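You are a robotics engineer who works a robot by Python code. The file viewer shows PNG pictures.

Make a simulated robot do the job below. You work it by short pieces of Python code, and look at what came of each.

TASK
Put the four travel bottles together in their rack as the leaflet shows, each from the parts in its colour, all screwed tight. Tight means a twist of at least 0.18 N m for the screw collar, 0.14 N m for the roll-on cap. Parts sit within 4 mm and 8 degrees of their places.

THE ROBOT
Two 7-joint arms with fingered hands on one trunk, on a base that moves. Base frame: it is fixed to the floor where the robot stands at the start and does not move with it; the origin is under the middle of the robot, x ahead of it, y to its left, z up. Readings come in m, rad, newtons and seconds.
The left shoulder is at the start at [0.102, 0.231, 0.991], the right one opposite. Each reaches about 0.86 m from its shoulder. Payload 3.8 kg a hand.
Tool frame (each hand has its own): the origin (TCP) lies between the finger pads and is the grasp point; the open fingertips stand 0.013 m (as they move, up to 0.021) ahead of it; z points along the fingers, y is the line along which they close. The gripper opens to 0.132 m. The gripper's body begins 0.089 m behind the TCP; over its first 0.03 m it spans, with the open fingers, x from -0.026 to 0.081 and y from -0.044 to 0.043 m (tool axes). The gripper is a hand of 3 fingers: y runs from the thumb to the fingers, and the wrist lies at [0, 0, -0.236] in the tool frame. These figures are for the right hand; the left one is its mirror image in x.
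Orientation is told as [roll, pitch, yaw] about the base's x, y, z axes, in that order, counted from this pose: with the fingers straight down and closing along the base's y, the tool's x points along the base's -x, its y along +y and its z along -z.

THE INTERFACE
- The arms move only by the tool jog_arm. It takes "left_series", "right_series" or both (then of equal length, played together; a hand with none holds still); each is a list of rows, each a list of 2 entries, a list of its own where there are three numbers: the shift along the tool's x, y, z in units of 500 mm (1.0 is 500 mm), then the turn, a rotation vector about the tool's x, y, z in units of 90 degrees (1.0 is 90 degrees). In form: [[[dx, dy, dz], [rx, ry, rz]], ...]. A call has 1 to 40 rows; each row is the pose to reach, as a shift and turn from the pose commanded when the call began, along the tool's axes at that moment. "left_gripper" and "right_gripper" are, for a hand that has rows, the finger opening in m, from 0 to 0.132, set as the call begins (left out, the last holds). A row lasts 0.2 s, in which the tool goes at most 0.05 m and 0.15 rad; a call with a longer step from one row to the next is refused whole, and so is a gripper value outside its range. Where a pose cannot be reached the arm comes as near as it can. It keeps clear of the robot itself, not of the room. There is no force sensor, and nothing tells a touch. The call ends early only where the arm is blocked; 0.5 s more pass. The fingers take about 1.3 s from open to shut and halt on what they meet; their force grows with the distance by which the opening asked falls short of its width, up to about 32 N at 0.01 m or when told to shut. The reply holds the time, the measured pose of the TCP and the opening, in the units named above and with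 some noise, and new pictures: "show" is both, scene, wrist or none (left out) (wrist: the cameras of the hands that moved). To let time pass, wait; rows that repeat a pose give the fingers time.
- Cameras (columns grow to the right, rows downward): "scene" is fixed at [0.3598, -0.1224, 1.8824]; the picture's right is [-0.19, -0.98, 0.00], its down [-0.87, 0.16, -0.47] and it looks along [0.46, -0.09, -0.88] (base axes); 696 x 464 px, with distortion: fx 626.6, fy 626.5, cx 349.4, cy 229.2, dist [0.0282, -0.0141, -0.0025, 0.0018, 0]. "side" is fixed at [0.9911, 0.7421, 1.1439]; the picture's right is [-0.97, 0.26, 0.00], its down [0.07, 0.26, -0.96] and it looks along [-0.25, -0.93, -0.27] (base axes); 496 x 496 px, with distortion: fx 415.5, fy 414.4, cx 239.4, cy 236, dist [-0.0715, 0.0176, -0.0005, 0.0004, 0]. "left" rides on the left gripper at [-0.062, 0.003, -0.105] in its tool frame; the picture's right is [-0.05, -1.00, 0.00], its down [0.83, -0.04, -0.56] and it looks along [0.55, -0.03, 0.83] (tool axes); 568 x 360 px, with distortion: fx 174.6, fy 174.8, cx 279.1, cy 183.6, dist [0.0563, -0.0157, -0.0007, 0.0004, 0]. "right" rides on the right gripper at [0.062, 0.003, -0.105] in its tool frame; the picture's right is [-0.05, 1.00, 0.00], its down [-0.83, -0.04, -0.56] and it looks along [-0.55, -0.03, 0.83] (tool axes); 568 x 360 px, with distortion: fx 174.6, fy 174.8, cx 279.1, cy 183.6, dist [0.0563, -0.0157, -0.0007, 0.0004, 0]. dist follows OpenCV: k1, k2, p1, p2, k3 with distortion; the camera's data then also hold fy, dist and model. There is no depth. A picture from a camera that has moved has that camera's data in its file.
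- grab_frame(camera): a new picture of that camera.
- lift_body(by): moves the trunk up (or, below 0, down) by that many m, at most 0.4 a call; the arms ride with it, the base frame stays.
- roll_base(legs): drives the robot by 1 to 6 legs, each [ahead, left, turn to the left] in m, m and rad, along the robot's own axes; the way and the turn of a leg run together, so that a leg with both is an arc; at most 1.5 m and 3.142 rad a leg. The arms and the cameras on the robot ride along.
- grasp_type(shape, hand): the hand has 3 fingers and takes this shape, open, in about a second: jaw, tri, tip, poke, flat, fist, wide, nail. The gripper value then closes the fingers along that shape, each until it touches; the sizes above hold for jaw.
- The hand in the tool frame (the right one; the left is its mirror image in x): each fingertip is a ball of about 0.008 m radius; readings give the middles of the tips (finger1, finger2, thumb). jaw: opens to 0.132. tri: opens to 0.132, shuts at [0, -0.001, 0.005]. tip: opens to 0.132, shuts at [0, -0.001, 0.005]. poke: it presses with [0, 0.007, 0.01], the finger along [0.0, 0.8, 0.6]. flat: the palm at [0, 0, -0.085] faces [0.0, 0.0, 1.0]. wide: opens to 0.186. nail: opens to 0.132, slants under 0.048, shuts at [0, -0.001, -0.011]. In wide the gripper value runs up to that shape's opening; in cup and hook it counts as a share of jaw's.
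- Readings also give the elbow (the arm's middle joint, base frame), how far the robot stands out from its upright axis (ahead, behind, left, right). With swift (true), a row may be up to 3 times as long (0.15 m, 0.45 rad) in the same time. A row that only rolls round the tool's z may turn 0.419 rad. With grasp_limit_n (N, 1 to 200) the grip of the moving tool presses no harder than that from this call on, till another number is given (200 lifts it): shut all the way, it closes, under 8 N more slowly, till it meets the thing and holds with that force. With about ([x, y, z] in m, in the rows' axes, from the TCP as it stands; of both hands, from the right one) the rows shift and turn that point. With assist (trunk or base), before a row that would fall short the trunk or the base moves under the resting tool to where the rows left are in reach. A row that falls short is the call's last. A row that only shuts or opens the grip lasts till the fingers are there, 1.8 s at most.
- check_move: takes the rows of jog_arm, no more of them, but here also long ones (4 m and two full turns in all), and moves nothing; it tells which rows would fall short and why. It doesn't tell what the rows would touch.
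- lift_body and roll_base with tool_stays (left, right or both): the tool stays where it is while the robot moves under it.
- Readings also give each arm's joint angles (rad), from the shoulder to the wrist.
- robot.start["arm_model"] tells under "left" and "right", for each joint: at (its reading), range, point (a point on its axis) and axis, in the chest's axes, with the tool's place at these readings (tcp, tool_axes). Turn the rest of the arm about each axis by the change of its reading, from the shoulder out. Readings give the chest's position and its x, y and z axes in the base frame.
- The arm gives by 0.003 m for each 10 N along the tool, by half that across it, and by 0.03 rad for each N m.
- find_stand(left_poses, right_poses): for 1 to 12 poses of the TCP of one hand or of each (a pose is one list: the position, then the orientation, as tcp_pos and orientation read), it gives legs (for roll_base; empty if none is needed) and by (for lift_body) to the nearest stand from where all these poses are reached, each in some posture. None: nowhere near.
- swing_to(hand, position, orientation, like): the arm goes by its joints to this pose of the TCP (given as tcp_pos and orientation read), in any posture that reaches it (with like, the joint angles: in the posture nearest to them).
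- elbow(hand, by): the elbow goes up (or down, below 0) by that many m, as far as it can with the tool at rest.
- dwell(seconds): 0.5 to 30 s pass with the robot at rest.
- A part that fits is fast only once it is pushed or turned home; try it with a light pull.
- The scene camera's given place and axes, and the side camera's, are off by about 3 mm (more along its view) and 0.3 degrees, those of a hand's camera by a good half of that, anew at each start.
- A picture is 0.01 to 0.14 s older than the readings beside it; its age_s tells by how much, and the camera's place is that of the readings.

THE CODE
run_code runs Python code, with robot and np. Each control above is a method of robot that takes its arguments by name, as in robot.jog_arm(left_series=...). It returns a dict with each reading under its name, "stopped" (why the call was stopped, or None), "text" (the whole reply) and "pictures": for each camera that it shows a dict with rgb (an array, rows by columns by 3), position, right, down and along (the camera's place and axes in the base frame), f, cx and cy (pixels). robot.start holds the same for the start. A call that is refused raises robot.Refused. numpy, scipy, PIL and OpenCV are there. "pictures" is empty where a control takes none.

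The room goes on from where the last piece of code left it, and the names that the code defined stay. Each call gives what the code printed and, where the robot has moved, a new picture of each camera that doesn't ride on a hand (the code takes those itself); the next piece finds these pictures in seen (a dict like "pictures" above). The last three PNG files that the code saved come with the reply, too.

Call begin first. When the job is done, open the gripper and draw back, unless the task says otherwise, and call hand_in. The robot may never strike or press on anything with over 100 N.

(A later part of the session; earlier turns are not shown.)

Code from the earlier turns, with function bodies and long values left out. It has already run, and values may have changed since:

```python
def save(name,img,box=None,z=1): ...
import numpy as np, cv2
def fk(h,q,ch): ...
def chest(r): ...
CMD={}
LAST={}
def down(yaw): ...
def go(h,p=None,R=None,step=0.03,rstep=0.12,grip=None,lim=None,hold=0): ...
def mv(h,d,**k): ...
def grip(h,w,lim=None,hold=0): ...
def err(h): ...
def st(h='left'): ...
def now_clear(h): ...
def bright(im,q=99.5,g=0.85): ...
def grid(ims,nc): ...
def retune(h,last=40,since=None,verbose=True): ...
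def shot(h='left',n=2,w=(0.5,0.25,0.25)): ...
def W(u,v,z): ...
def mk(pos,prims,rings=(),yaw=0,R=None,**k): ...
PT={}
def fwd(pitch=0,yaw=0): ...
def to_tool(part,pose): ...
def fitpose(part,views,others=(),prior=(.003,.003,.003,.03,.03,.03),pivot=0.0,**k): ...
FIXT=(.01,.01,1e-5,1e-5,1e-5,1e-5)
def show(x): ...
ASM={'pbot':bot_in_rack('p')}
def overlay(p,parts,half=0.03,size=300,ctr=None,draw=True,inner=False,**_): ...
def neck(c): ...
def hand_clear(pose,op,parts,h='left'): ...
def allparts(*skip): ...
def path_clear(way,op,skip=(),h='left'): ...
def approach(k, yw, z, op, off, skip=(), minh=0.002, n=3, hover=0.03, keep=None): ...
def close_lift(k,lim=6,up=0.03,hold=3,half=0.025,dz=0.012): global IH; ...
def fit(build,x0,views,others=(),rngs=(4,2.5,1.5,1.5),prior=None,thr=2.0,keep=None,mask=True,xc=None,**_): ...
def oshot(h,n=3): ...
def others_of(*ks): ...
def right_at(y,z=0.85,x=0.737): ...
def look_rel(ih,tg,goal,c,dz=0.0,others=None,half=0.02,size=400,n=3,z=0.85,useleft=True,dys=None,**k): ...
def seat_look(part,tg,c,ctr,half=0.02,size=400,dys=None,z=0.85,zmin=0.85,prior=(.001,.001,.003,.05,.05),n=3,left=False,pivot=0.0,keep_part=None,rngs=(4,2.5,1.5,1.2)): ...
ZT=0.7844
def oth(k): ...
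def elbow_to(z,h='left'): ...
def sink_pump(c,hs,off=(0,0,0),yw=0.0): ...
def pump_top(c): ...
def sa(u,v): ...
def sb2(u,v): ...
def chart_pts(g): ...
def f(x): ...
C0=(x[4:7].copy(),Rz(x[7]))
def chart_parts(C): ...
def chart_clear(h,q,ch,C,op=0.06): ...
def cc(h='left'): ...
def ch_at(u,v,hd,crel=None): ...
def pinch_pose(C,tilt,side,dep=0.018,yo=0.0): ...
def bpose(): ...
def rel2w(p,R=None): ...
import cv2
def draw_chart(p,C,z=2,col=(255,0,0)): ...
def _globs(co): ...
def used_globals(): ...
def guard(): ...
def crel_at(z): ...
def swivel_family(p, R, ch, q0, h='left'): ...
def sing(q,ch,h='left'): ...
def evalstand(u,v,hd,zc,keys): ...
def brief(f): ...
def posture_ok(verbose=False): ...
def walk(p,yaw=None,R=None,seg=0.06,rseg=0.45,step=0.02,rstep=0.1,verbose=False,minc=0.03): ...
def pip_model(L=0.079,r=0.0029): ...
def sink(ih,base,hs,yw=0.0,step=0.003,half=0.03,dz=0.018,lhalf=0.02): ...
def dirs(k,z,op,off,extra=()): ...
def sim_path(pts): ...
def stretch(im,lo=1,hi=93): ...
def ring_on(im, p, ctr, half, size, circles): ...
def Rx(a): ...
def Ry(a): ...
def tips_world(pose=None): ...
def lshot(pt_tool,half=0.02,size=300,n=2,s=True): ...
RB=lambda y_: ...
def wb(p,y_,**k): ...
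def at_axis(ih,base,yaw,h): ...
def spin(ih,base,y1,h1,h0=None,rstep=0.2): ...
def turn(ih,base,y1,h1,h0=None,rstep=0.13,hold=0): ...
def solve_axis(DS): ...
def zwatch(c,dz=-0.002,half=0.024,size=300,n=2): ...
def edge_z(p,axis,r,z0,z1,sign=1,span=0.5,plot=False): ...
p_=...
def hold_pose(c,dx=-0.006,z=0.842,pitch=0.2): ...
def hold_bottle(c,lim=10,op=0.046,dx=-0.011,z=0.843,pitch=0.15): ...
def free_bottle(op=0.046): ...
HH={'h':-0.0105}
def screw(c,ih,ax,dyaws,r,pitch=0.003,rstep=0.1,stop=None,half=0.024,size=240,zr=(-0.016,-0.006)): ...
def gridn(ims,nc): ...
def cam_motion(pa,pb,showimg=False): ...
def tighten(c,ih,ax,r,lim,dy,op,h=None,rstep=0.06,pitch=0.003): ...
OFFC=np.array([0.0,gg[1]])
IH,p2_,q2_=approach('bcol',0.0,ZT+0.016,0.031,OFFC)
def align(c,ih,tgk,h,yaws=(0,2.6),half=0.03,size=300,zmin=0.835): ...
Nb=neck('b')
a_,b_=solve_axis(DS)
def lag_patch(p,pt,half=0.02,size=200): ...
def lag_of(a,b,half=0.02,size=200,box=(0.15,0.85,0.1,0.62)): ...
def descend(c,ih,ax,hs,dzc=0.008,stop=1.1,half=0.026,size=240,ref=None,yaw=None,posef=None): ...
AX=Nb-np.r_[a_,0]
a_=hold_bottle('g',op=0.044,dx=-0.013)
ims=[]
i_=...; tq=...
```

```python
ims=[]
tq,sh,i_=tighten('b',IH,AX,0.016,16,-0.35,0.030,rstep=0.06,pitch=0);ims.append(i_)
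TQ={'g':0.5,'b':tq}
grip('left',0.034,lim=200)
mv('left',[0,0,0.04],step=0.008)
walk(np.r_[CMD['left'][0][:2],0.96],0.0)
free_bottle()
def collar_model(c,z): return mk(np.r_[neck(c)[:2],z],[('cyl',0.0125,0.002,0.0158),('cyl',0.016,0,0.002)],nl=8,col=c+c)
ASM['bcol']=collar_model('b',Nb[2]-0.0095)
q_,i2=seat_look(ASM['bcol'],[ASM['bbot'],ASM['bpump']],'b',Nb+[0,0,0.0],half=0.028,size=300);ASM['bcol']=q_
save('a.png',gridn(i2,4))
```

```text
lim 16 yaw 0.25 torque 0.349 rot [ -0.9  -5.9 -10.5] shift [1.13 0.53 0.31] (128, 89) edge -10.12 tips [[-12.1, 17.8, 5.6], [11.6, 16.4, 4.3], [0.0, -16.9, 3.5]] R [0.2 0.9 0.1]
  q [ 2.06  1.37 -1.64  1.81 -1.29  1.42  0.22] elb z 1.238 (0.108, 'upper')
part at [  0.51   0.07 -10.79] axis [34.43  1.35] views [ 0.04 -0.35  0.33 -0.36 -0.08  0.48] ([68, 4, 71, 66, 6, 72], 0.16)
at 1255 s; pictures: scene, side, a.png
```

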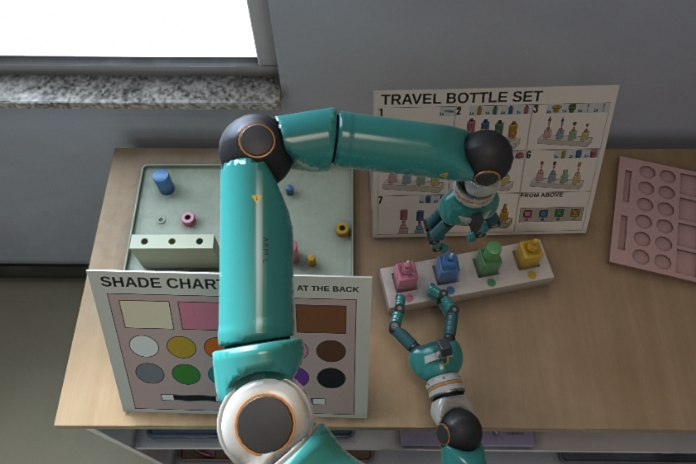

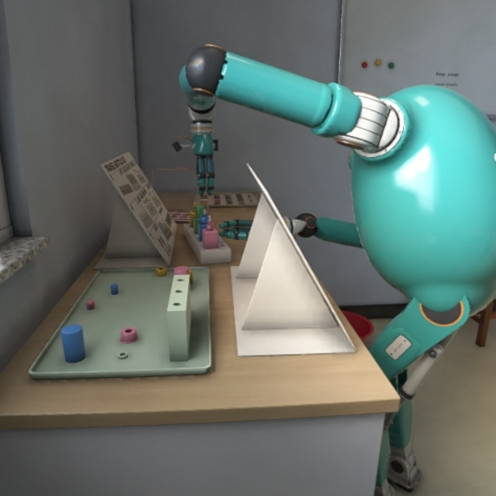

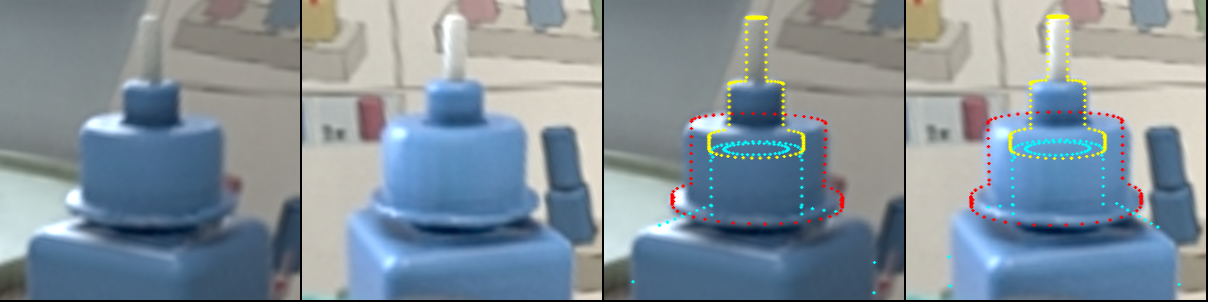

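```python
guard()
go('right',np.array([0.70,-0.45,0.87]),fwd(0,0),step=0.03)
def out_to_left(P,yw,z=0.86):
    walk(W(0.87,-0.10,0.965),0.3*np.sign(yw));walk(W(0.90,-0.02,0.95),yw*0.6);walk(W(0.97,0.08,0.92),yw);walk(np.r_[P[:2],0.905],yw);walk(np.r_[P[:2],z],yw)
def back_from_left(z=0.96):
    y_=LAST['yaw'];walk(np.r_[CMD['left'][0][:2],0.905],y_);walk(W(0.97,0.08,0.92),y_*0.6);walk(W(0.90,-0.02,min(z,0.97)),y_*0.3);walk(W(0.86,-0.12,z),0.0)
grip('left',0.031)
out_to_left(PT['pcol']['pos'],0.75)
IH,p2_,q2_=approach('pcol',0.75,ZT+0.0155,0.031,OFFC+[0.0004,0])
posture_ok(True)
ims=close_lift('pcol',lim=13,up=0.03,dz=0.010)
save('a.png',grid(ims,4))
```

```text
q [ 2.01  1.76 -1.64  2.   -1.32  1.44  0.32] elb z 1.229 (0.081, 'fing')
  q [ 1.93  1.96 -1.65  1.98 -1.33  1.41  0.24] elb z 1.226 (0.108, 'fing')
  q [ 1.78  2.04 -1.71  1.7  -1.29  1.31  0.14] elb z 1.226 (0.119, 'upper')
  q [ 1.73  2.24 -1.91  1.42 -1.15  1.23 -0.43] elb z 1.23 (0.114, 'fore')
  q [ 1.74  2.18 -2.06  1.41 -1.1   1.09 -0.45] elb z 1.226 (0.096, 'fore')
clear (0.0178, 'blk')
hover [-0.32 -0.06] ([107], 0.14)
clear (0.0177, 'blk')
in tool [ 0.89  1.81 16.32] ([91], 0.2) err [1.1 0.3 1. ]
  q [ 1.61  2.04 -2.19  1.37 -0.91  0.86 -0.54] elb z 1.22 (0.086, 'fore')
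open 0.0188 [[-0.0118, 0.0154, 0.005], [0.0119, 0.0183, 0.005], [-0.0002, -0.0164, 0.004]] 1275.3
open 0.0188 [[-0.0118, 0.0154, 0.005], [0.0119, 0.0183, 0.005], [-0.0002, -0.0164, 0.004]]
shift [-0.84 -0.3  -0.01 -4.01  3.58 -0.  ] ([60], 0.16)
IH [ 1.28  1.82 16.32] [-6.22 -0.37]
at 1277 s; pictures: scene, side, a.png
```

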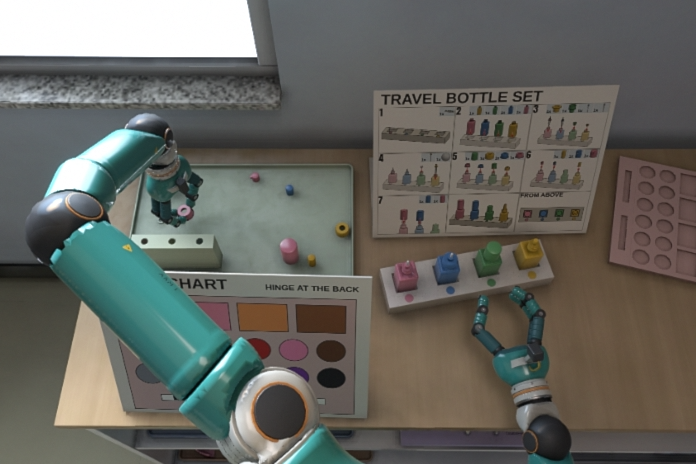

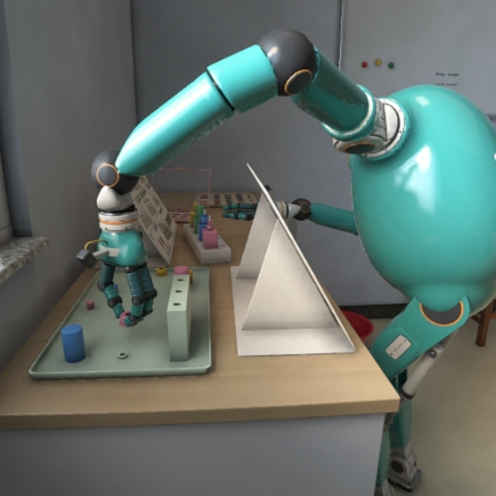

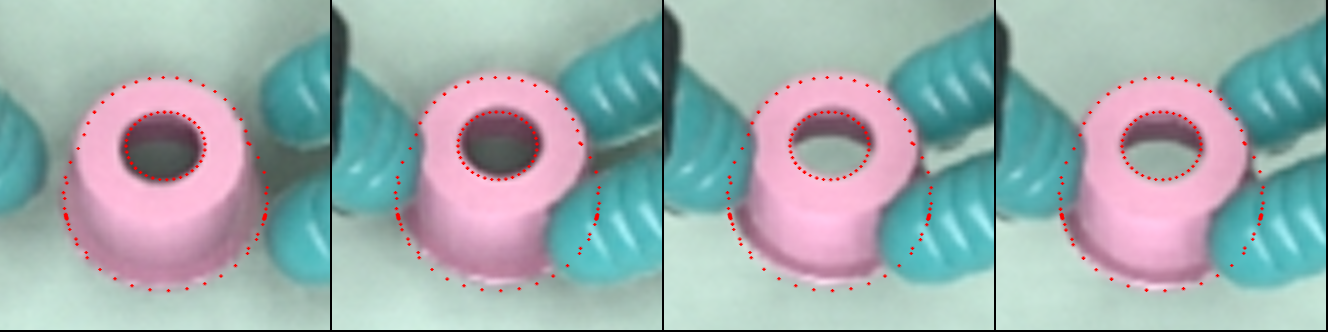

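```python
PT.pop('pcol',None)
back_from_left()
IH['R']=down(0).T;IH['pos']=np.array([0.0010,0.0015,0.0158])
Np=neck('p')
walk(np.r_[at_axis(IH,Np,0,0)[0][:2],0.96],0.0)
walk(at_axis(IH,Np,0,0.030)[0],0.0);retune('left')
walk(at_axis(IH,Np,0,0.016)[0],0.0,step=0.005)
q_=np.array(LAST['r']['left_joint angles']);ch=chest(LAST['r']);cl=[]
for y_ in np.arange(-2.7,2.8,0.3):
    qq=q_.copy();qq[6]+=y_;cl.append((round(y_,1),chart_clear('left',qq,ch,C0,0.02)[0],hand_clear(at_axis(IH,Np,y_,-0.01),0.02,allparts('pbot','ppump'))[0]))
print(cl)
if min(min(c_[1:]) for c_ in cl)>0.012:
    DS,ims=align('p',IH,('pbot','ppump'),0.016,yaws=(0,1.25,2.5))
    a_,b_=solve_axis(DS);save('a.png',grid(ims,2));posture_ok(True);print(now_clear('left'))
```

```text
q [ 1.6   2.22 -1.84  1.42 -1.09  1.18 -0.45] elb z 1.24 (0.121, 'fore')
  q [ 1.64  2.03 -1.58  1.7  -1.27  1.29 -0.17] elb z 1.23 (0.121, 'upper')
  q [ 1.7   1.96 -1.39  1.97 -1.3   1.43  0.02] elb z 1.229 (0.112, 'hand')
  q [ 1.83  1.7  -1.43  2.01 -1.34  1.46  0.1 ] elb z 1.223 (0.076, 'hand')
  q [ 1.84  1.6  -1.4   2.04 -1.35  1.47  0.24] elb z 1.219 (0.061, 'fing')
  q [ 1.77  1.58 -1.43  2.06 -1.41  1.4   0.25] elb z 1.21 (0.064, 'hand')
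retune left 40 [-0.15 -0.04  0.38] [ 1.9 -1.8 -0.1]
  q [ 1.74  1.57 -1.44  2.06 -1.44  1.37  0.26] elb z 1.205 (0.064, 'hand')
[(np.float64(-2.7), 0.064, 0.0199), (np.float64(-2.4), 0.064, 0.0234), (np.float64(-2.1), 0.064, 0.0309), (np.float64(-1.8), 0.064, 0.0372), (np.float64(-1.5), 0.064, 0.0418), (np.float64(-1.2), 0.064, 0.0457), (np.float64(-0.9), 0.064, 0.0397), (np.float64(-0.6), 0.064, 0.0336), (np.float64(-0.3), 0.064, 0.026), (np.float64(-0.0), 0.064, 0.0224), (np.float64(0.3), 0.064, 0.0269), (np.float64(0.6), 0.064, 0.032), (np.float64(0.9), 0.064, 0.0309), (np.float64(1.2), 0.064, 0.0377), (np.float64(1.5), 0.058, 0.0409), (np.float64(1.8), 0.041, 0.023), (np.float64(2.1), 0.03, 0.0113), (np.float64(2.4), 0.029, 0.0139), (np.float64(2.7), 0.04, 0.021)]
at 1291 s; pictures: scene, side
```

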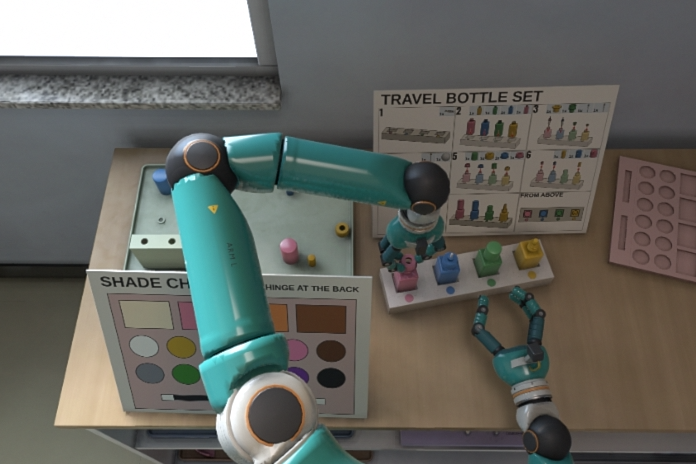

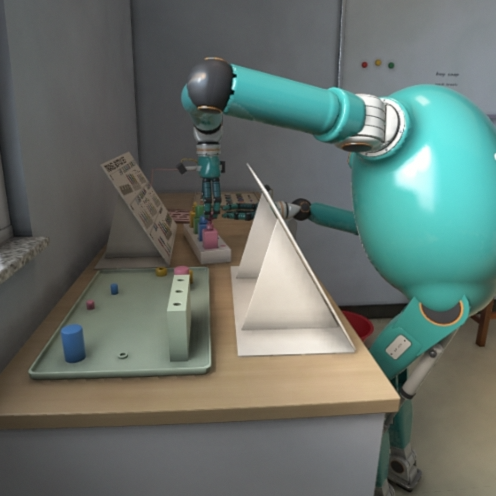

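```python
DS,ims=align('p',IH,('pbot','ppump'),0.016,yaws=(-1.4,0,1.4))
a_,b_=solve_axis(DS);save('a.png',grid(ims,2));posture_ok(True);print(now_clear('left'))
AX=Np-np.r_[a_,0];IH['pos']=IH['pos']+np.r_[b_,0]
d_,i2=look_rel(IH,[ASM['pbot'],ASM['ppump']],Np+[0,0,0.016],'p',half=0.03,size=300,useleft=False,others=others_of('pbot','ppump'))
```

```text
offset [ 0.92  1.46 -0.02] corr [ 0.54  1.12  0.5  -0.48  0.41 -1.14  0.17  0.57 -1.41] ([75, 32, 47, 53, 38, 33], 0.3) err [ 0.9  0.6 -1.7]
offset [0.55 1.03 0.43] corr [ 0.4   0.8   0.06  0.14  0.4  -1.57 -0.82  1.14 -1.4 ] ([93, 39, 27, 74, 33, 52], 0.25) err [0.3 0.5 0.6]
offset [-0.41  0.25  0.65] corr [-0.73  0.27  0.37 -0.87 -0.05 -1.08 -0.8   0.84 -1.  ] ([58, 31, 51, 32, 38, 47], 0.2) err [-0.4  0.2  0.5]
axis [0.5394 0.6585] in hand [0.4184 0.5717] res [ 0.12 -0.29 -0.43  0.2   0.31  0.09]
  q [ 1.78  1.58 -1.48  2.06 -1.43  1.35  1.65] elb z 1.211 (0.064, 'hand')
(0.042, 'chart', 'fing')
offset [-0.6   0.1   0.38] corr [ 0.05  0.34  0.06 -0.67  0.92 -0.72 -1.    0.77 -0.67] ([28, 37, 51, 58, 32, 58], 0.2) err [-0.4  0.2  0.4]
at 1305 s; pictures: scene, side, a.png
```

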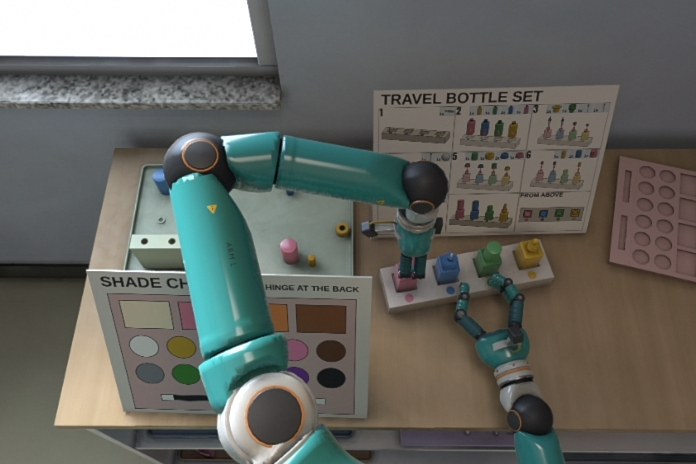

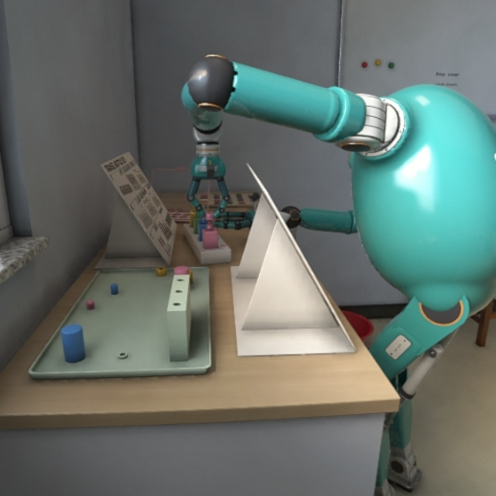

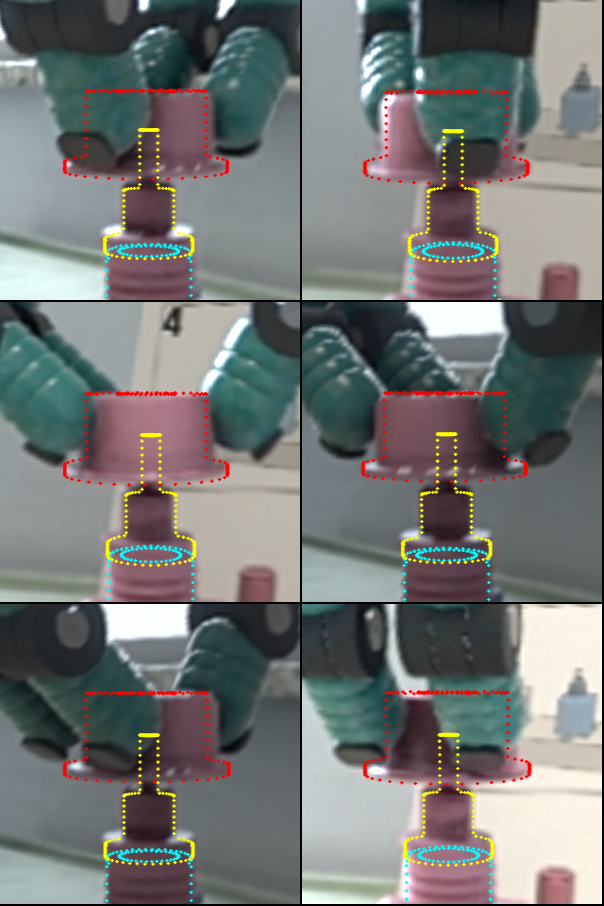

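```python
AX=AX+np.array([0.0003,0,0])
ims=descend('p',IH,AX,[0.012,0.008,0.005,0.003,0.001,-0.001,-0.0025,-0.004,-0.0055,-0.007,-0.0085,-0.010,-0.011],stop=1.3)
save('a.png',gridn(ims,5))
```

```text
h 12.0 lag [0. 0.] 1.0 err [ 0.3  1.2 -0.3] [[-11.4, 16.2, 4.0], [12.0, 18.1, 4.6], [-0.1, -16.7, 3.4]]
h 8.0 lag [0.1  0.55] 0.96 err [0.4 1.7 0.9] [[-11.4, 16.2, 4.0], [12.0, 18.1, 4.6], [-0.1, -16.7, 3.4]]
h 5.0 lag [-0.05  0.19] 0.96 err [1.3 0.7 0.3] [[-11.4, 16.2, 4.0], [12.0, 18.1, 4.6], [-0.1, -16.7, 3.4]]
h 3.0 lag [-0.11  0.03] 0.98 err [-0.8  2.   0.2] [[-11.4, 16.2, 4.0], [12.0, 18.1, 4.6], [-0.1, -16.7, 3.4]]
h 1.0 lag [-0.14 -0.42] 0.98 err [-0.4  1.1 -1.6] [[-11.4, 16.2, 4.0], [12.0, 18.1, 4.6], [-0.1, -16.7, 3.4]]
h -1.0 lag [-0.14 -0.12] 0.98 err [-1.1  1.1  0.5] [[-11.4, 16.2, 4.0], [12.0, 18.1, 4.6], [-0.1, -16.7, 3.4]]
h -2.5 lag [-0.13 -0.23] 0.99 err [-0.5  1.8 -1.1] [[-11.4, 16.2, 4.0], [12.0, 18.1, 4.6], [-0.1, -16.7, 3.4]]
h -4.0 lag [ 0.01 -0.34] 0.97 err [0.1 0.4 0.3] [[-11.4, 16.2, 4.0], [12.0, 18.1, 4.6], [-0.1, -16.7, 3.4]]
h -5.5 lag [ 0.02 -0.48] 0.92 err [-0.   0.6  0.1] [[-11.4, 16.2, 4.0], [12.0, 18.1, 4.6], [-0.1, -16.7, 3.4]]
h -7.0 lag [-0.15 -0.49] 0.91 err [-0.6  1.3  0.2] [[-11.4, 16.2, 4.0], [12.0, 18.1, 4.6], [-0.1, -16.7, 3.4]]
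h -8.5 lag [0.04 0.51] 0.99 err [-0.6  1.3  1.3] [[-11.4, 16.2, 4.0], [12.0, 18.1, 4.6], [-0.1, -16.7, 3.4]]
h -10.0 lag [0.24 2.03] 0.99 err [-0.4  0.4  1.7] [[-11.4, 16.2, 4.0], [12.0, 18.1, 4.6], [-0.1, -16.7, 3.4]]
at 1312 s; pictures: scene, side, a.png
```

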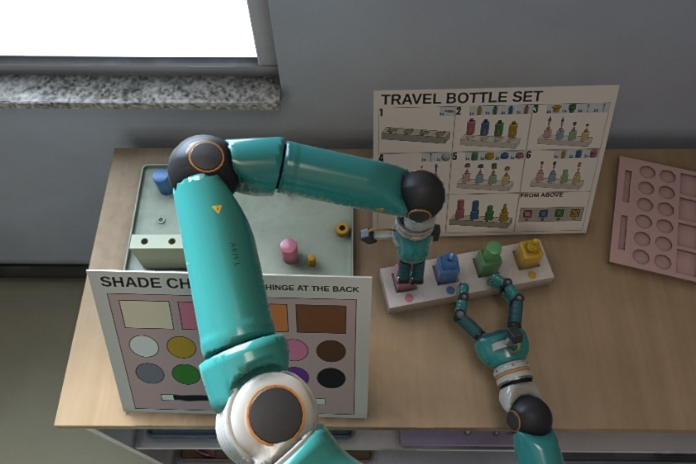

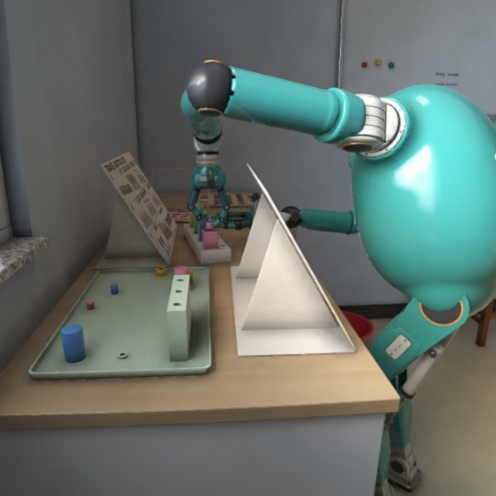

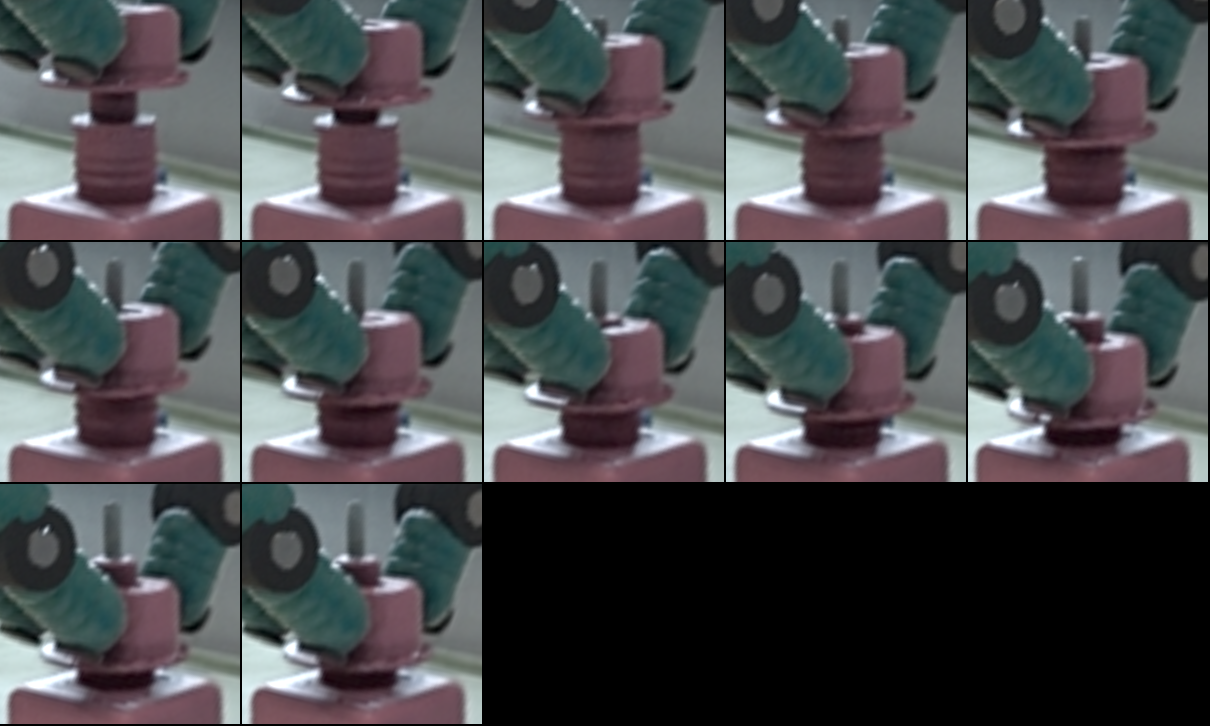

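```python
turn(IH,AX,1.4,-0.0086);HH['h']=-0.0086
right_at(-0.385,0.85)
a_=hold_bottle('b',op=0.044,dx=-0.013)
ims=screw('p',IH,AX,[-0.001]+[-0.7]*5,0.016,zr=(-0.016,-0.005))
tq,sh,i_=tighten('p',IH,AX,0.016,13,-0.65,0.030,rstep=0.1);ims.append(i_)
save('a.png',gridn(ims,4));posture_ok(True)
```

```text
clear (0.0036, 'gbot')
(0.0111, 'rack')
(0.0036, 'gbot')
right cmd [ 0.7737 -0.381   0.843 ] ori [ 0.     1.421 -3.13 ] err mm [ 0.5  0.2 -0.8] mrad [ 1. -0. -0.] open 0.0329 q [0.639, -0.202, -0.567, 1.494, 0.438, -0.459, 1.119] elb [0.246, -0.3258, 0.8278]
[[0.0118, 0.0239, 0.0049], [-0.012, 0.0235, 0.0049], [-0.0003, -0.0231, 0.0041]]
yaw 1.40 h -8.6 [-1.4  0.  -0.1] [ 1. -0. -2.] edge -8.67 tips [[-11.4, 16.2, 4.0], [12.3, 16.6, 5.0], [-0.4, -17.1, 3.3]] R [ 0.4  0.2 -0.8] q7 1.658
yaw 0.70 h -8.9 [-0.9  1.   0.6] [2. 2. 2.] edge -8.97 tips [[-11.4, 16.2, 4.0], [12.2, 16.7, 4.3], [-0.2, -16.8, 3.7]] R [ 0.5  0.2 -0.8] q7 0.96
yaw -0.00 h -9.3 [-0.1  0.1  0.5] [ 5.  2. -3.] edge -9.19 tips [[-11.4, 16.2, 4.0], [12.0, 17.9, 3.6], [0.1, -18.3, 4.4]] R [ 0.5  0.3 -0.7] q7 0.257
yaw -0.70 h -9.6 [-0.5  0.9  0.3] [ 4. -0.  1.] edge -9.49 tips [[-11.4, 16.2, 4.0], [12.0, 17.9, 3.6], [0.6, -16.6, 4.3]] R [ 0.5  0.2 -0.8] q7 -0.424
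yaw -1.40 h -9.9 [0.7 1.2 0.5] [0. 4. 0.] edge -9.72 tips [[-11.4, 16.2, 4.0], [12.4, 18.2, 4.8], [0.6, -16.6, 4.3]] R [ 0.4  0.2 -0.8] q7 -1.127
yaw -2.10 h -10.3 [0.1 1.3 0.7] [ 0.  2. -1.] edge -9.75 tips [[-12.3, 15.2, 5.5], [12.4, 18.2, 4.8], [0.6, -16.6, 4.3]] R [ 0.5  0.1 -0.8] q7 -1.824
lim 13 yaw -2.75 torque 0.047 rot [ 0.5 -0.6 -1.4] shift [-0.02 -0.26 -0.85] (164, 141) edge -10.01 tips [[-12.3, 15.2, 5.5], [12.4, 18.2, 4.8], [0.6, -16.6, 4.3]] R [ 0.5  0.2 -0.8]
  q [ 1.72  1.57 -1.47  2.08 -1.48  1.3  -2.47] elb z 1.195 (0.061, 'hand')
at 1333 s; pictures: scene, side, a.png
```

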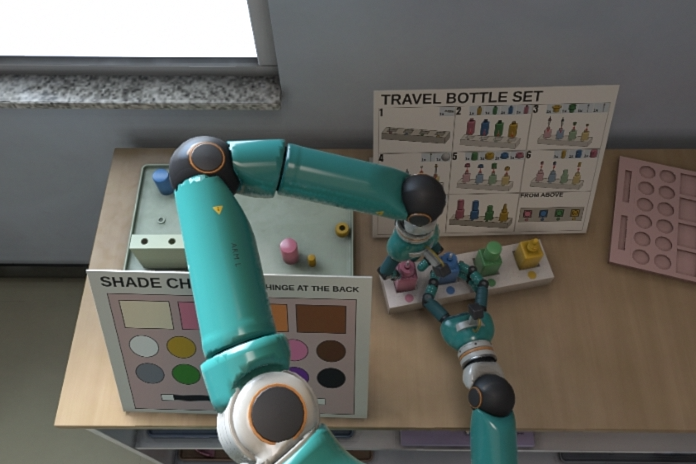

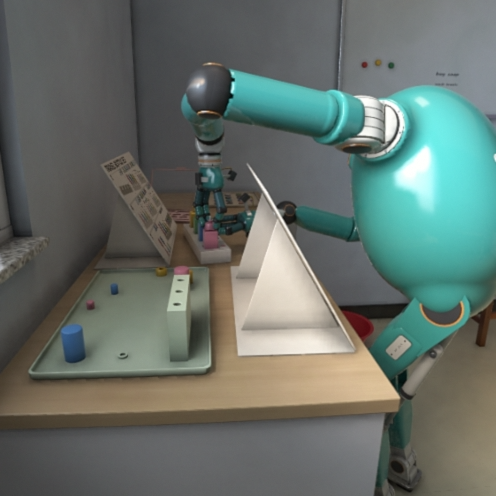

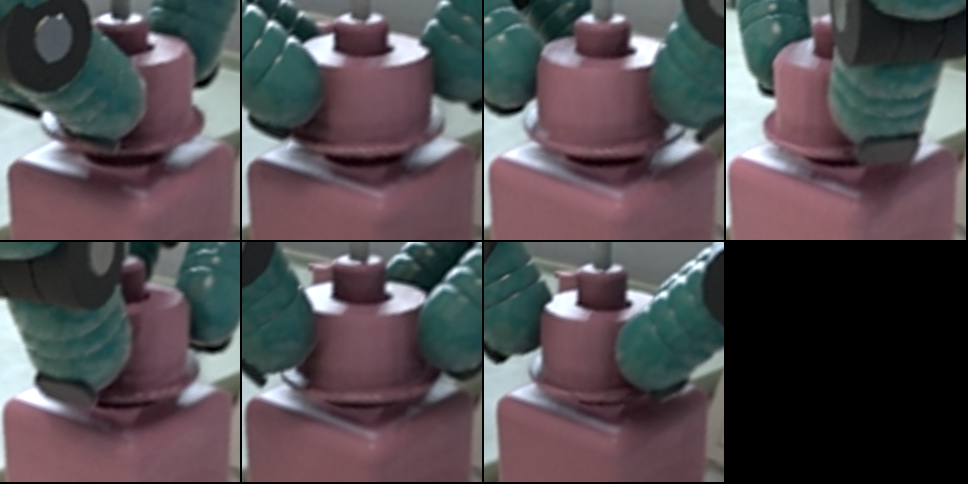

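```python
IH['pos'][:2]=[0.0008,0.0017]
HH['h']=-0.0102
turn(IH,AX,1.3,HH['h']);posture_ok(True);ims=[];good=0
for k_ in range(7):
    tq,sh,i_=tighten('p',IH,AX,0.016,15,-0.5 if not good else -0.3,0.030,rstep=0.08,pitch=0.002 if not good else 0);ims.append(i_)
    good+=tq>0.27
    if good>=2: break
TQ['p']=tq
save('a.png',gridn(ims,4))
```

```text
q [ 1.75  1.56 -1.53  2.06 -1.48  1.28  1.56] elb z 1.2 (0.065, 'hand')
lim 15 yaw 0.80 torque 0.029 rot [-0.9 -2.2 -0.9] shift [ 0.78 -0.07  0.07] (153, 144) edge -10.06 tips [[-12.0, 16.7, 5.0], [12.4, 15.3, 5.5], [0.1, -17.8, 3.9]] R [ 0.3  0.6 -0.5]
lim 15 yaw 0.30 torque 0.156 rot [-1.2 -2.2 -4.7] shift [ 0.09 -0.07  0.27] (101, 89) edge -9.98 tips [[-11.6, 16.5, 5.6], [11.9, 15.0, 4.3], [-0.2, -17.1, 3.9]] R [ 0.4  0.7 -0.5]
lim 15 yaw -0.20 torque 0.211 rot [-0.8 -1.  -6.3] shift [ 1.36 -0.41  0.06] (42, 26) edge -10.24 tips [[-11.8, 17.8, 4.2], [12.0, 16.8, 5.2], [-0.2, -16.5, 3.6]] R [ 0.3  0.6 -0.4]
lim 15 yaw -0.70 torque 0.155 rot [-1.8  0.7 -4.7] shift [ 0.52 -1.51 -0.03] (175, 105) edge -9.85 tips [[-11.2, 17.3, 4.9], [12.6, 16.0, 4.9], [-0.2, -17.3, 3.5]] R [ 0.3  0.8 -0.2]
lim 15 yaw -1.20 torque 0.320 rot [-1.5  2.7 -9.6] shift [-0.93  0.09  0.42] (179, 103) edge -9.87 tips [[-11.4, 17.3, 5.1], [11.4, 18.7, 4.8], [-0.4, -17.2, 3.7]] R [ 0.6  0.7 -0.4]
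lim 15 yaw -1.50 torque 0.292 rot [-3.7  4.7 -8.8] shift [-1.3  -0.74  0.54] (141, 98) edge -9.98 tips [[-11.5, 16.5, 6.2], [12.4, 18.1, 6.6], [-0.4, -16.9, 4.0]] R [ 0.6  0.8 -0.8]
at 1369 s; pictures: scene, side, a.png
```

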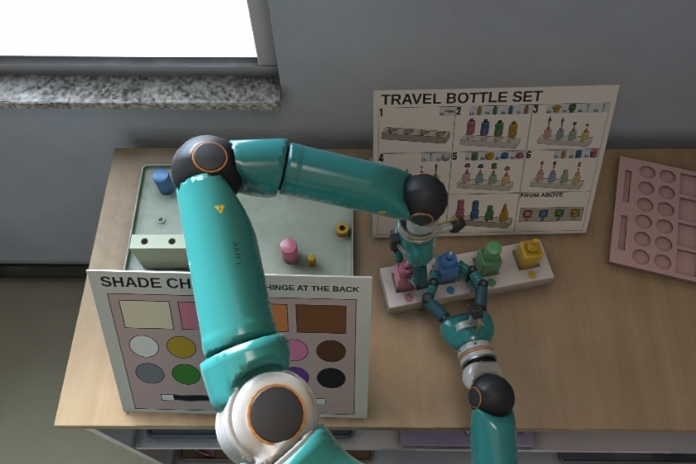

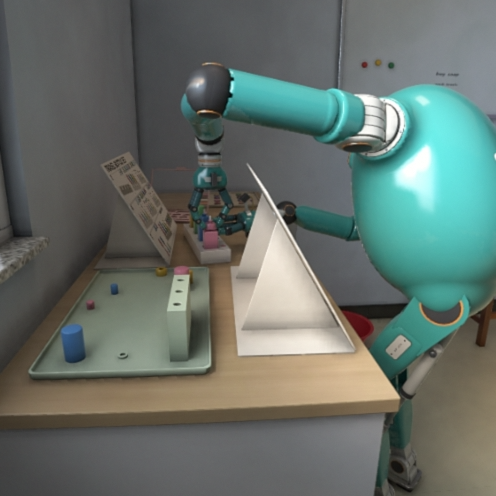

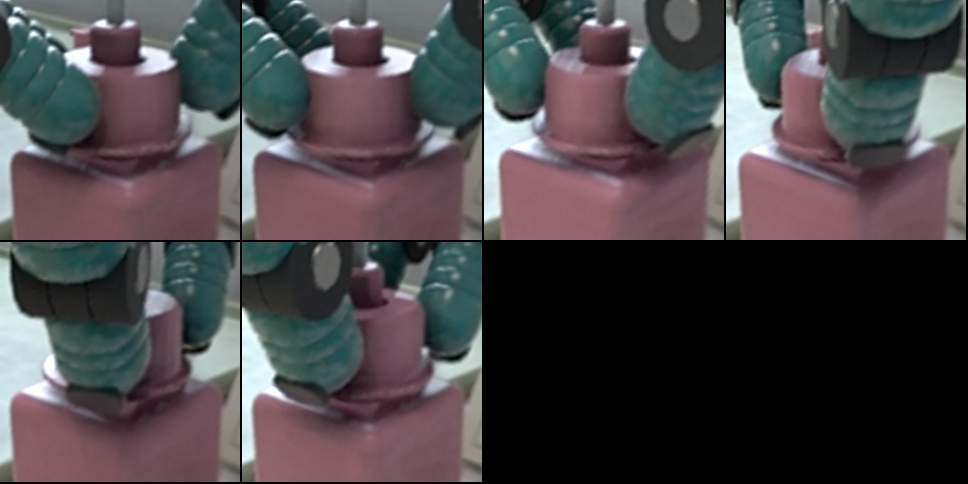

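```python
IH['pos'][:2]=[0.0002,0.0011]
turn(IH,AX,1.2,HH['h']+0.0005);HH['h']+=0.0005;ims=[]
for k_ in range(2):
    tq,sh,i_=tighten('p',IH,AX,0.016,20,-0.3,0.030,rstep=0.06,pitch=0);ims.append(i_)
TQ['p']=tq
save('a.png',gridn(ims,2))
```

```text
lim 20 yaw 0.90 torque 0.189 rot [ 0.8 -0.7 -5.7] shift [ 0.07 -0.    0.26] (125, 115) edge -10.16 tips [[-12.4, 19.4, 4.7], [12.0, 12.9, 4.2], [1.1, -17.2, 1.9]] R [ 0.5  0.5 -0.5]
lim 20 yaw 0.60 torque 0.196 rot [-0.3 -1.7 -5.9] shift [0.21 0.33 1.39] (149, 130) edge -10.34 tips [[-12.2, 18.2, 6.2], [12.2, 13.3, 4.2], [0.0, -17.8, 3.5]] R [ 0.5  0.5 -0.5]
at 1384 s; pictures: scene, side, a.png
```

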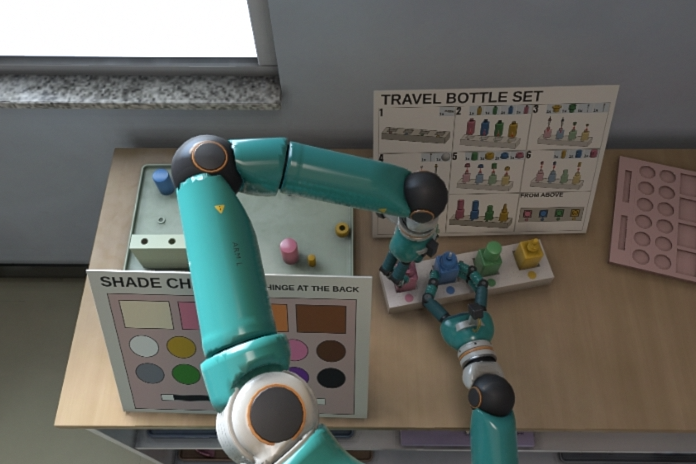

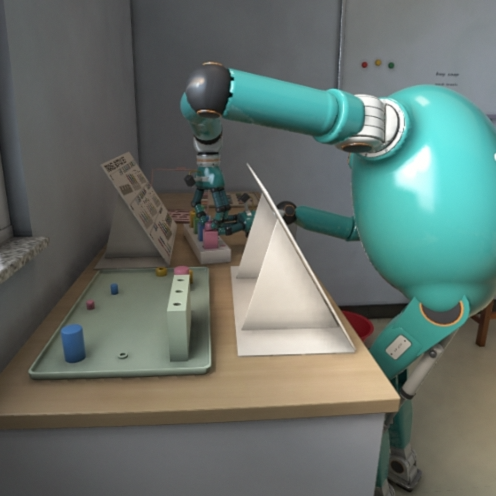

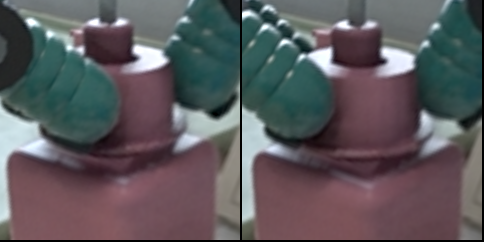

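```python
def tighten2(c,ih,ax,r,ask,dy,op,lim=200,rstep=0.06,pitch=0.0):
    grip('left',ask,lim=lim,hold=3);t0=np.array(LAST['r']['left_fingertips'])*1000
    h1=HH['h']+pitch*dy/(2*np.pi);turn(ih,ax,LAST['yaw']+dy,h1,h0=HH['h'],rstep=rstep);HH['h']=h1
    t1=np.array(LAST['r']['left_fingertips'])*1000;pa=shot('left',2);ra=shot('right',2);e_=err('left')
    grip('left',op,hold=2);pb=shot('left',2)
    w,t,n=cam_motion(pa,pb);N_=neck(c);z_,s_=edge_z(shot('right',2),N_,r,N_[2]-0.016,N_[2]-0.008)
    sh_=fk('left',np.array(LAST['r']['left_joint angles']),chest(LAST['r']))[2][1];rr=(CMD['left'][0]-sh_)[:2];cor=(rr[0]*t[1]-rr[1]*t[0])/(rr@rr)
    print('ask',ask,'yaw %.2f'%LAST['yaw'],'torque %.3f (%.3f)'%(-w[2]/30,-(w[2]-cor)/30),'rot',w.round(1),'shift',t.round(2),n,'edge %.2f'%((z_-N_[2])*1000),'\n    tips',t0.round(1).tolist(),'->',t1.round(1).tolist(),'err',e_[1].round(0))
    return min(-w[2],-(w[2]-cor))/30,t,overlay(ra,[],0.026,300,N_+[0,0,-0.008],draw=0)
IH['pos'][:2]=[0.0004,0.0014]
HH['h']=-0.0116;turn(IH,AX,1.3,HH['h']);ims=[]
for k_ in range(2):
    tq,sh,i_=tighten2('p',IH,AX,0.016,0.0135,-0.45,0.030);ims.append(i_)
    if tq>0.33: break
TQ['p']=tq
save('a.png',gridn(ims,2))
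```

```text
ask 0.0135 yaw 0.85 torque 0.248 (0.336) rot [-0.1 -0.1 -7.4] shift [ 0.34  1.04 -0.03] (147, 125) edge -10.32 
    tips [[-12.0, 17.5, 5.3], [12.0, 15.9, 4.9], [-0.3, -18.1, 3.2]] -> [[-12.1, 18.5, 4.4], [11.8, 13.0, 4.1], [-0.3, -18.1, 3.2]] err [3. 1. 4.]
ask 0.0135 yaw 0.40 torque 0.155 (0.202) rot [ 2.1 -4.6 -4.6] shift [ 0.8  -0.03 -0.14] (125, 99) edge -10.54 
    tips [[-11.4, 17.0, 4.5], [11.9, 18.0, 4.6], [0.2, -17.1, 2.9]] -> [[-11.7, 19.0, 5.4], [12.2, 14.2, 5.1], [-0.5, -17.5, 4.5]] err [0. 4. 1.]
at 1397 s; pictures: scene, side, a.png
```

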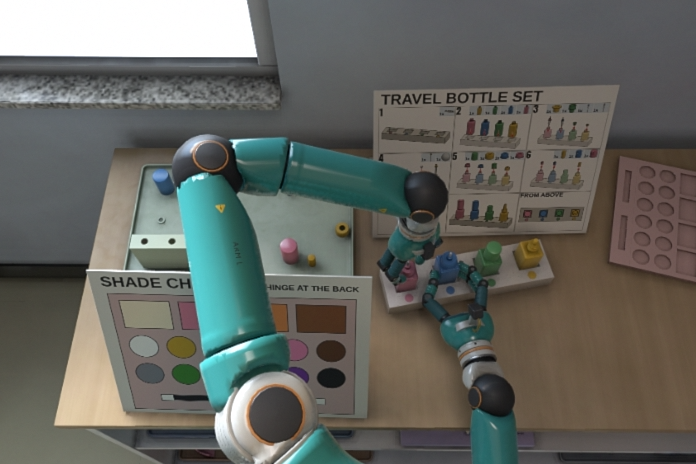

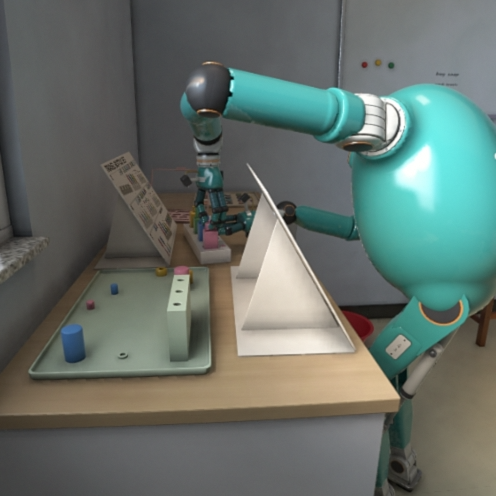

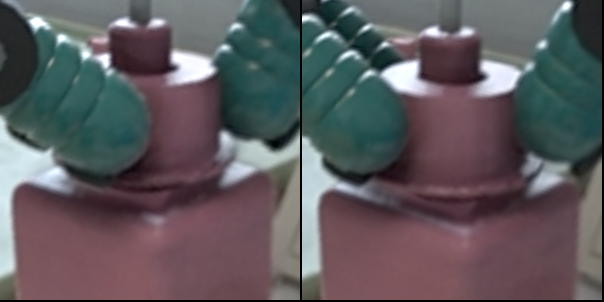

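```python
guard()
HH['h']=-0.0106;turn(IH,AX,1.3,0.01)
free_bottle()
right_at(-0.315,0.85)
a_=hold_bottle('p',lim=25,op=0.046,dx=-0.011,z=0.8405)
print(now_clear('right'))
turn(IH,AX,1.3,HH['h'],hold=1)
p_=shot('right',2);save('b.png',bright(p_['rgb']),None,2)
q_,x_=fitpose({**collar_model('p',Np[2]-0.0108)},[oshot('left',3)],others_of(),prior=FIXT);print(show(q_['pos']-AX),fit.info,show(to_tool(q_,CMD['left'])['pos']))
```

```text
clear (0.0012, 'bbot')
(0.0083, 'rack')
Traceback (most recent call last):
  File "code180", line 5, in <module>
    a_=hold_bottle('p',lim=25,op=0.046,dx=-0.011,z=0.8405)
  File "code159", line 8, in hold_bottle
    print(careful([(p_,R_)],op,h='right',minh=0.002,step=0.008))
          ~~~~~~~^^^^^^^^^^^^^^^^^^^^^^^^^^^^^^^^^^^^^^^^^^^^^^
  File "code42", line 12, in careful
    if c[0]<minh: raise RuntimeError('hand not clear %s'%(c,))
                  ^^^^^^^^^^^^^^^^^^^^^^^^^^^^^^^^^^^^^^^^^^^^
RuntimeError: hand not clear (0.0012, 'bbot')
at 1408 s; pictures: scene, side
```

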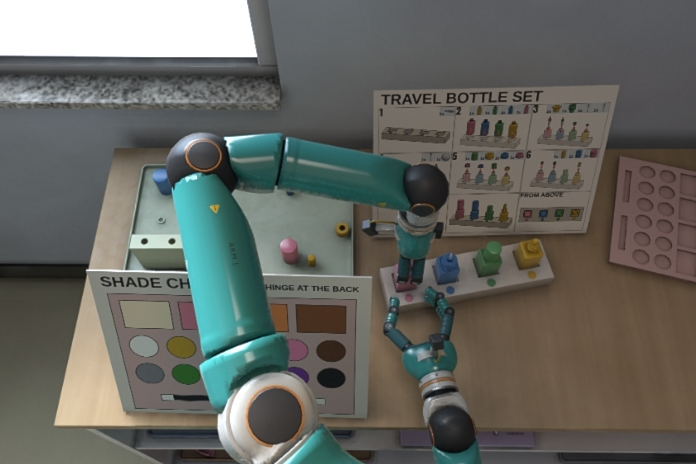

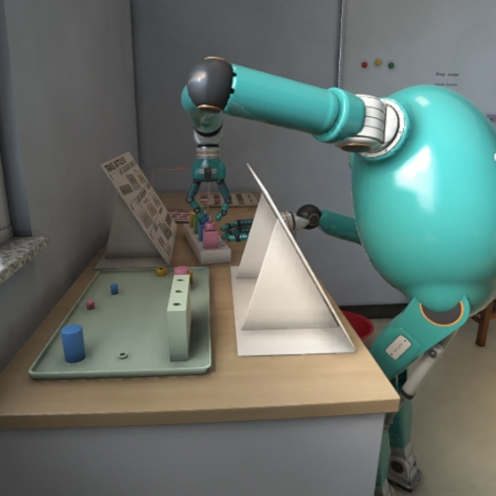

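```python
a_=hold_bottle('p',lim=25,op=0.043,dx=-0.013,z=0.8405)
print(now_clear('right'))
turn(IH,AX,1.3,HH['h'],hold=1)
p_=shot('right',2);save('b.png',bright(p_['rgb']),None,2)
q_,x_=fitpose({**collar_model('p',Np[2]-0.0108)},[oshot('left',3)],others_of(),prior=FIXT);print(show(q_['pos']-AX),fit.info,show(to_tool(q_,CMD['left'])['pos']))
```

```text
clear (0.0033, 'bbot')
(0.007, 'chart', 'fing') 0.0 [ 0.61 -0.2  -0.79  1.52 -0.   -0.42  1.59]
Traceback (most recent call last):
  File "code181", line 1, in <module>
    a_=hold_bottle('p',lim=25,op=0.043,dx=-0.013,z=0.8405)
  File "code159", line 8, in hold_bottle
    print(careful([(p_,R_)],op,h='right',minh=0.002,step=0.008))
          ~~~~~~~^^^^^^^^^^^^^^^^^^^^^^^^^^^^^^^^^^^^^^^^^^^^^^
  File "code42", line 13, in careful
    safe(h,way,op,minc=0.008,**k);return c
    ~~~~^^^^^^^^^^^^^^^^^^^^^^^^^
RuntimeError: plan not clear
at 1408 s; pictures: scene, side
```

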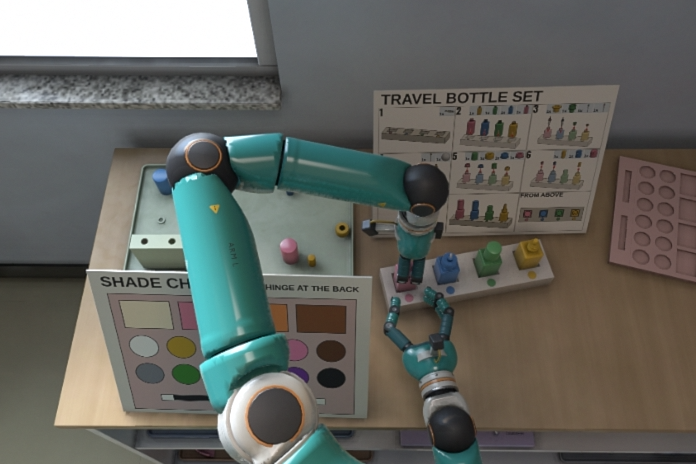

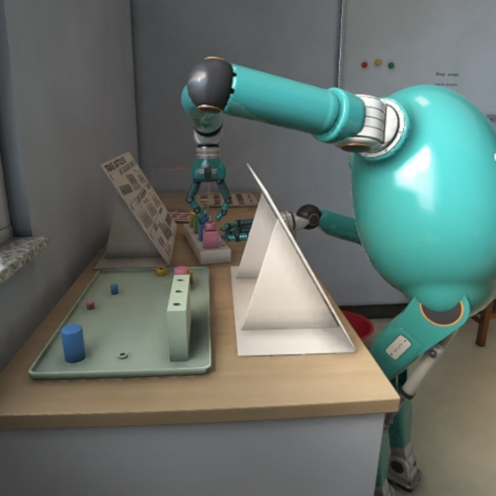

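```python
p_,R_=hold_pose('p',-0.013,0.8405,0.15);print(CMD['right'][0],p_,chart_clear('right',np.array(LAST['r']['right_joint angles']),chest(LAST['r']),C0,0.043),path_clear([(p_,R_)],0.043,(),'right'))
go('right',p_,R_,step=0.008);grip('right',0.0,lim=25,hold=4);st('right')
turn(IH,AX,1.3,HH['h'],hold=1)
p_=shot('right',2);save('b.png',bright(p_['rgb']),None,2)
v_=oshot('left',3)
q_,x_=fitpose({**collar_model('p',Np[2]-0.0108)},[v_],[],prior=FIXT);print(show(q_['pos']-AX),fit.info,show(to_tool(q_,CMD['left'])['pos']))
save('a.png',overlay(v_,[q_],0.03,400,Np))
```

```text
[ 0.7354 -0.3044  0.8445] [ 0.7734 -0.3044  0.8405] (0.051, 'fing') (0.0033, 'bbot')
right cmd [ 0.7734 -0.3044  0.8405] ori [ 0.     1.421 -3.13 ] err mm [1.6 1.2 0.4] mrad [ 3.  3. -2.] open 0.0319 q [0.614, -0.204, -0.796, 1.522, -0.03, -0.424, 1.63] elb [0.2458, -0.3158, 0.8239]
[ -0.29   1.59 -10.8 ] ([22], 0.14) [-1.05  2.11 16.  ]
at 1413 s; pictures: scene, side, b.png, a.png
```

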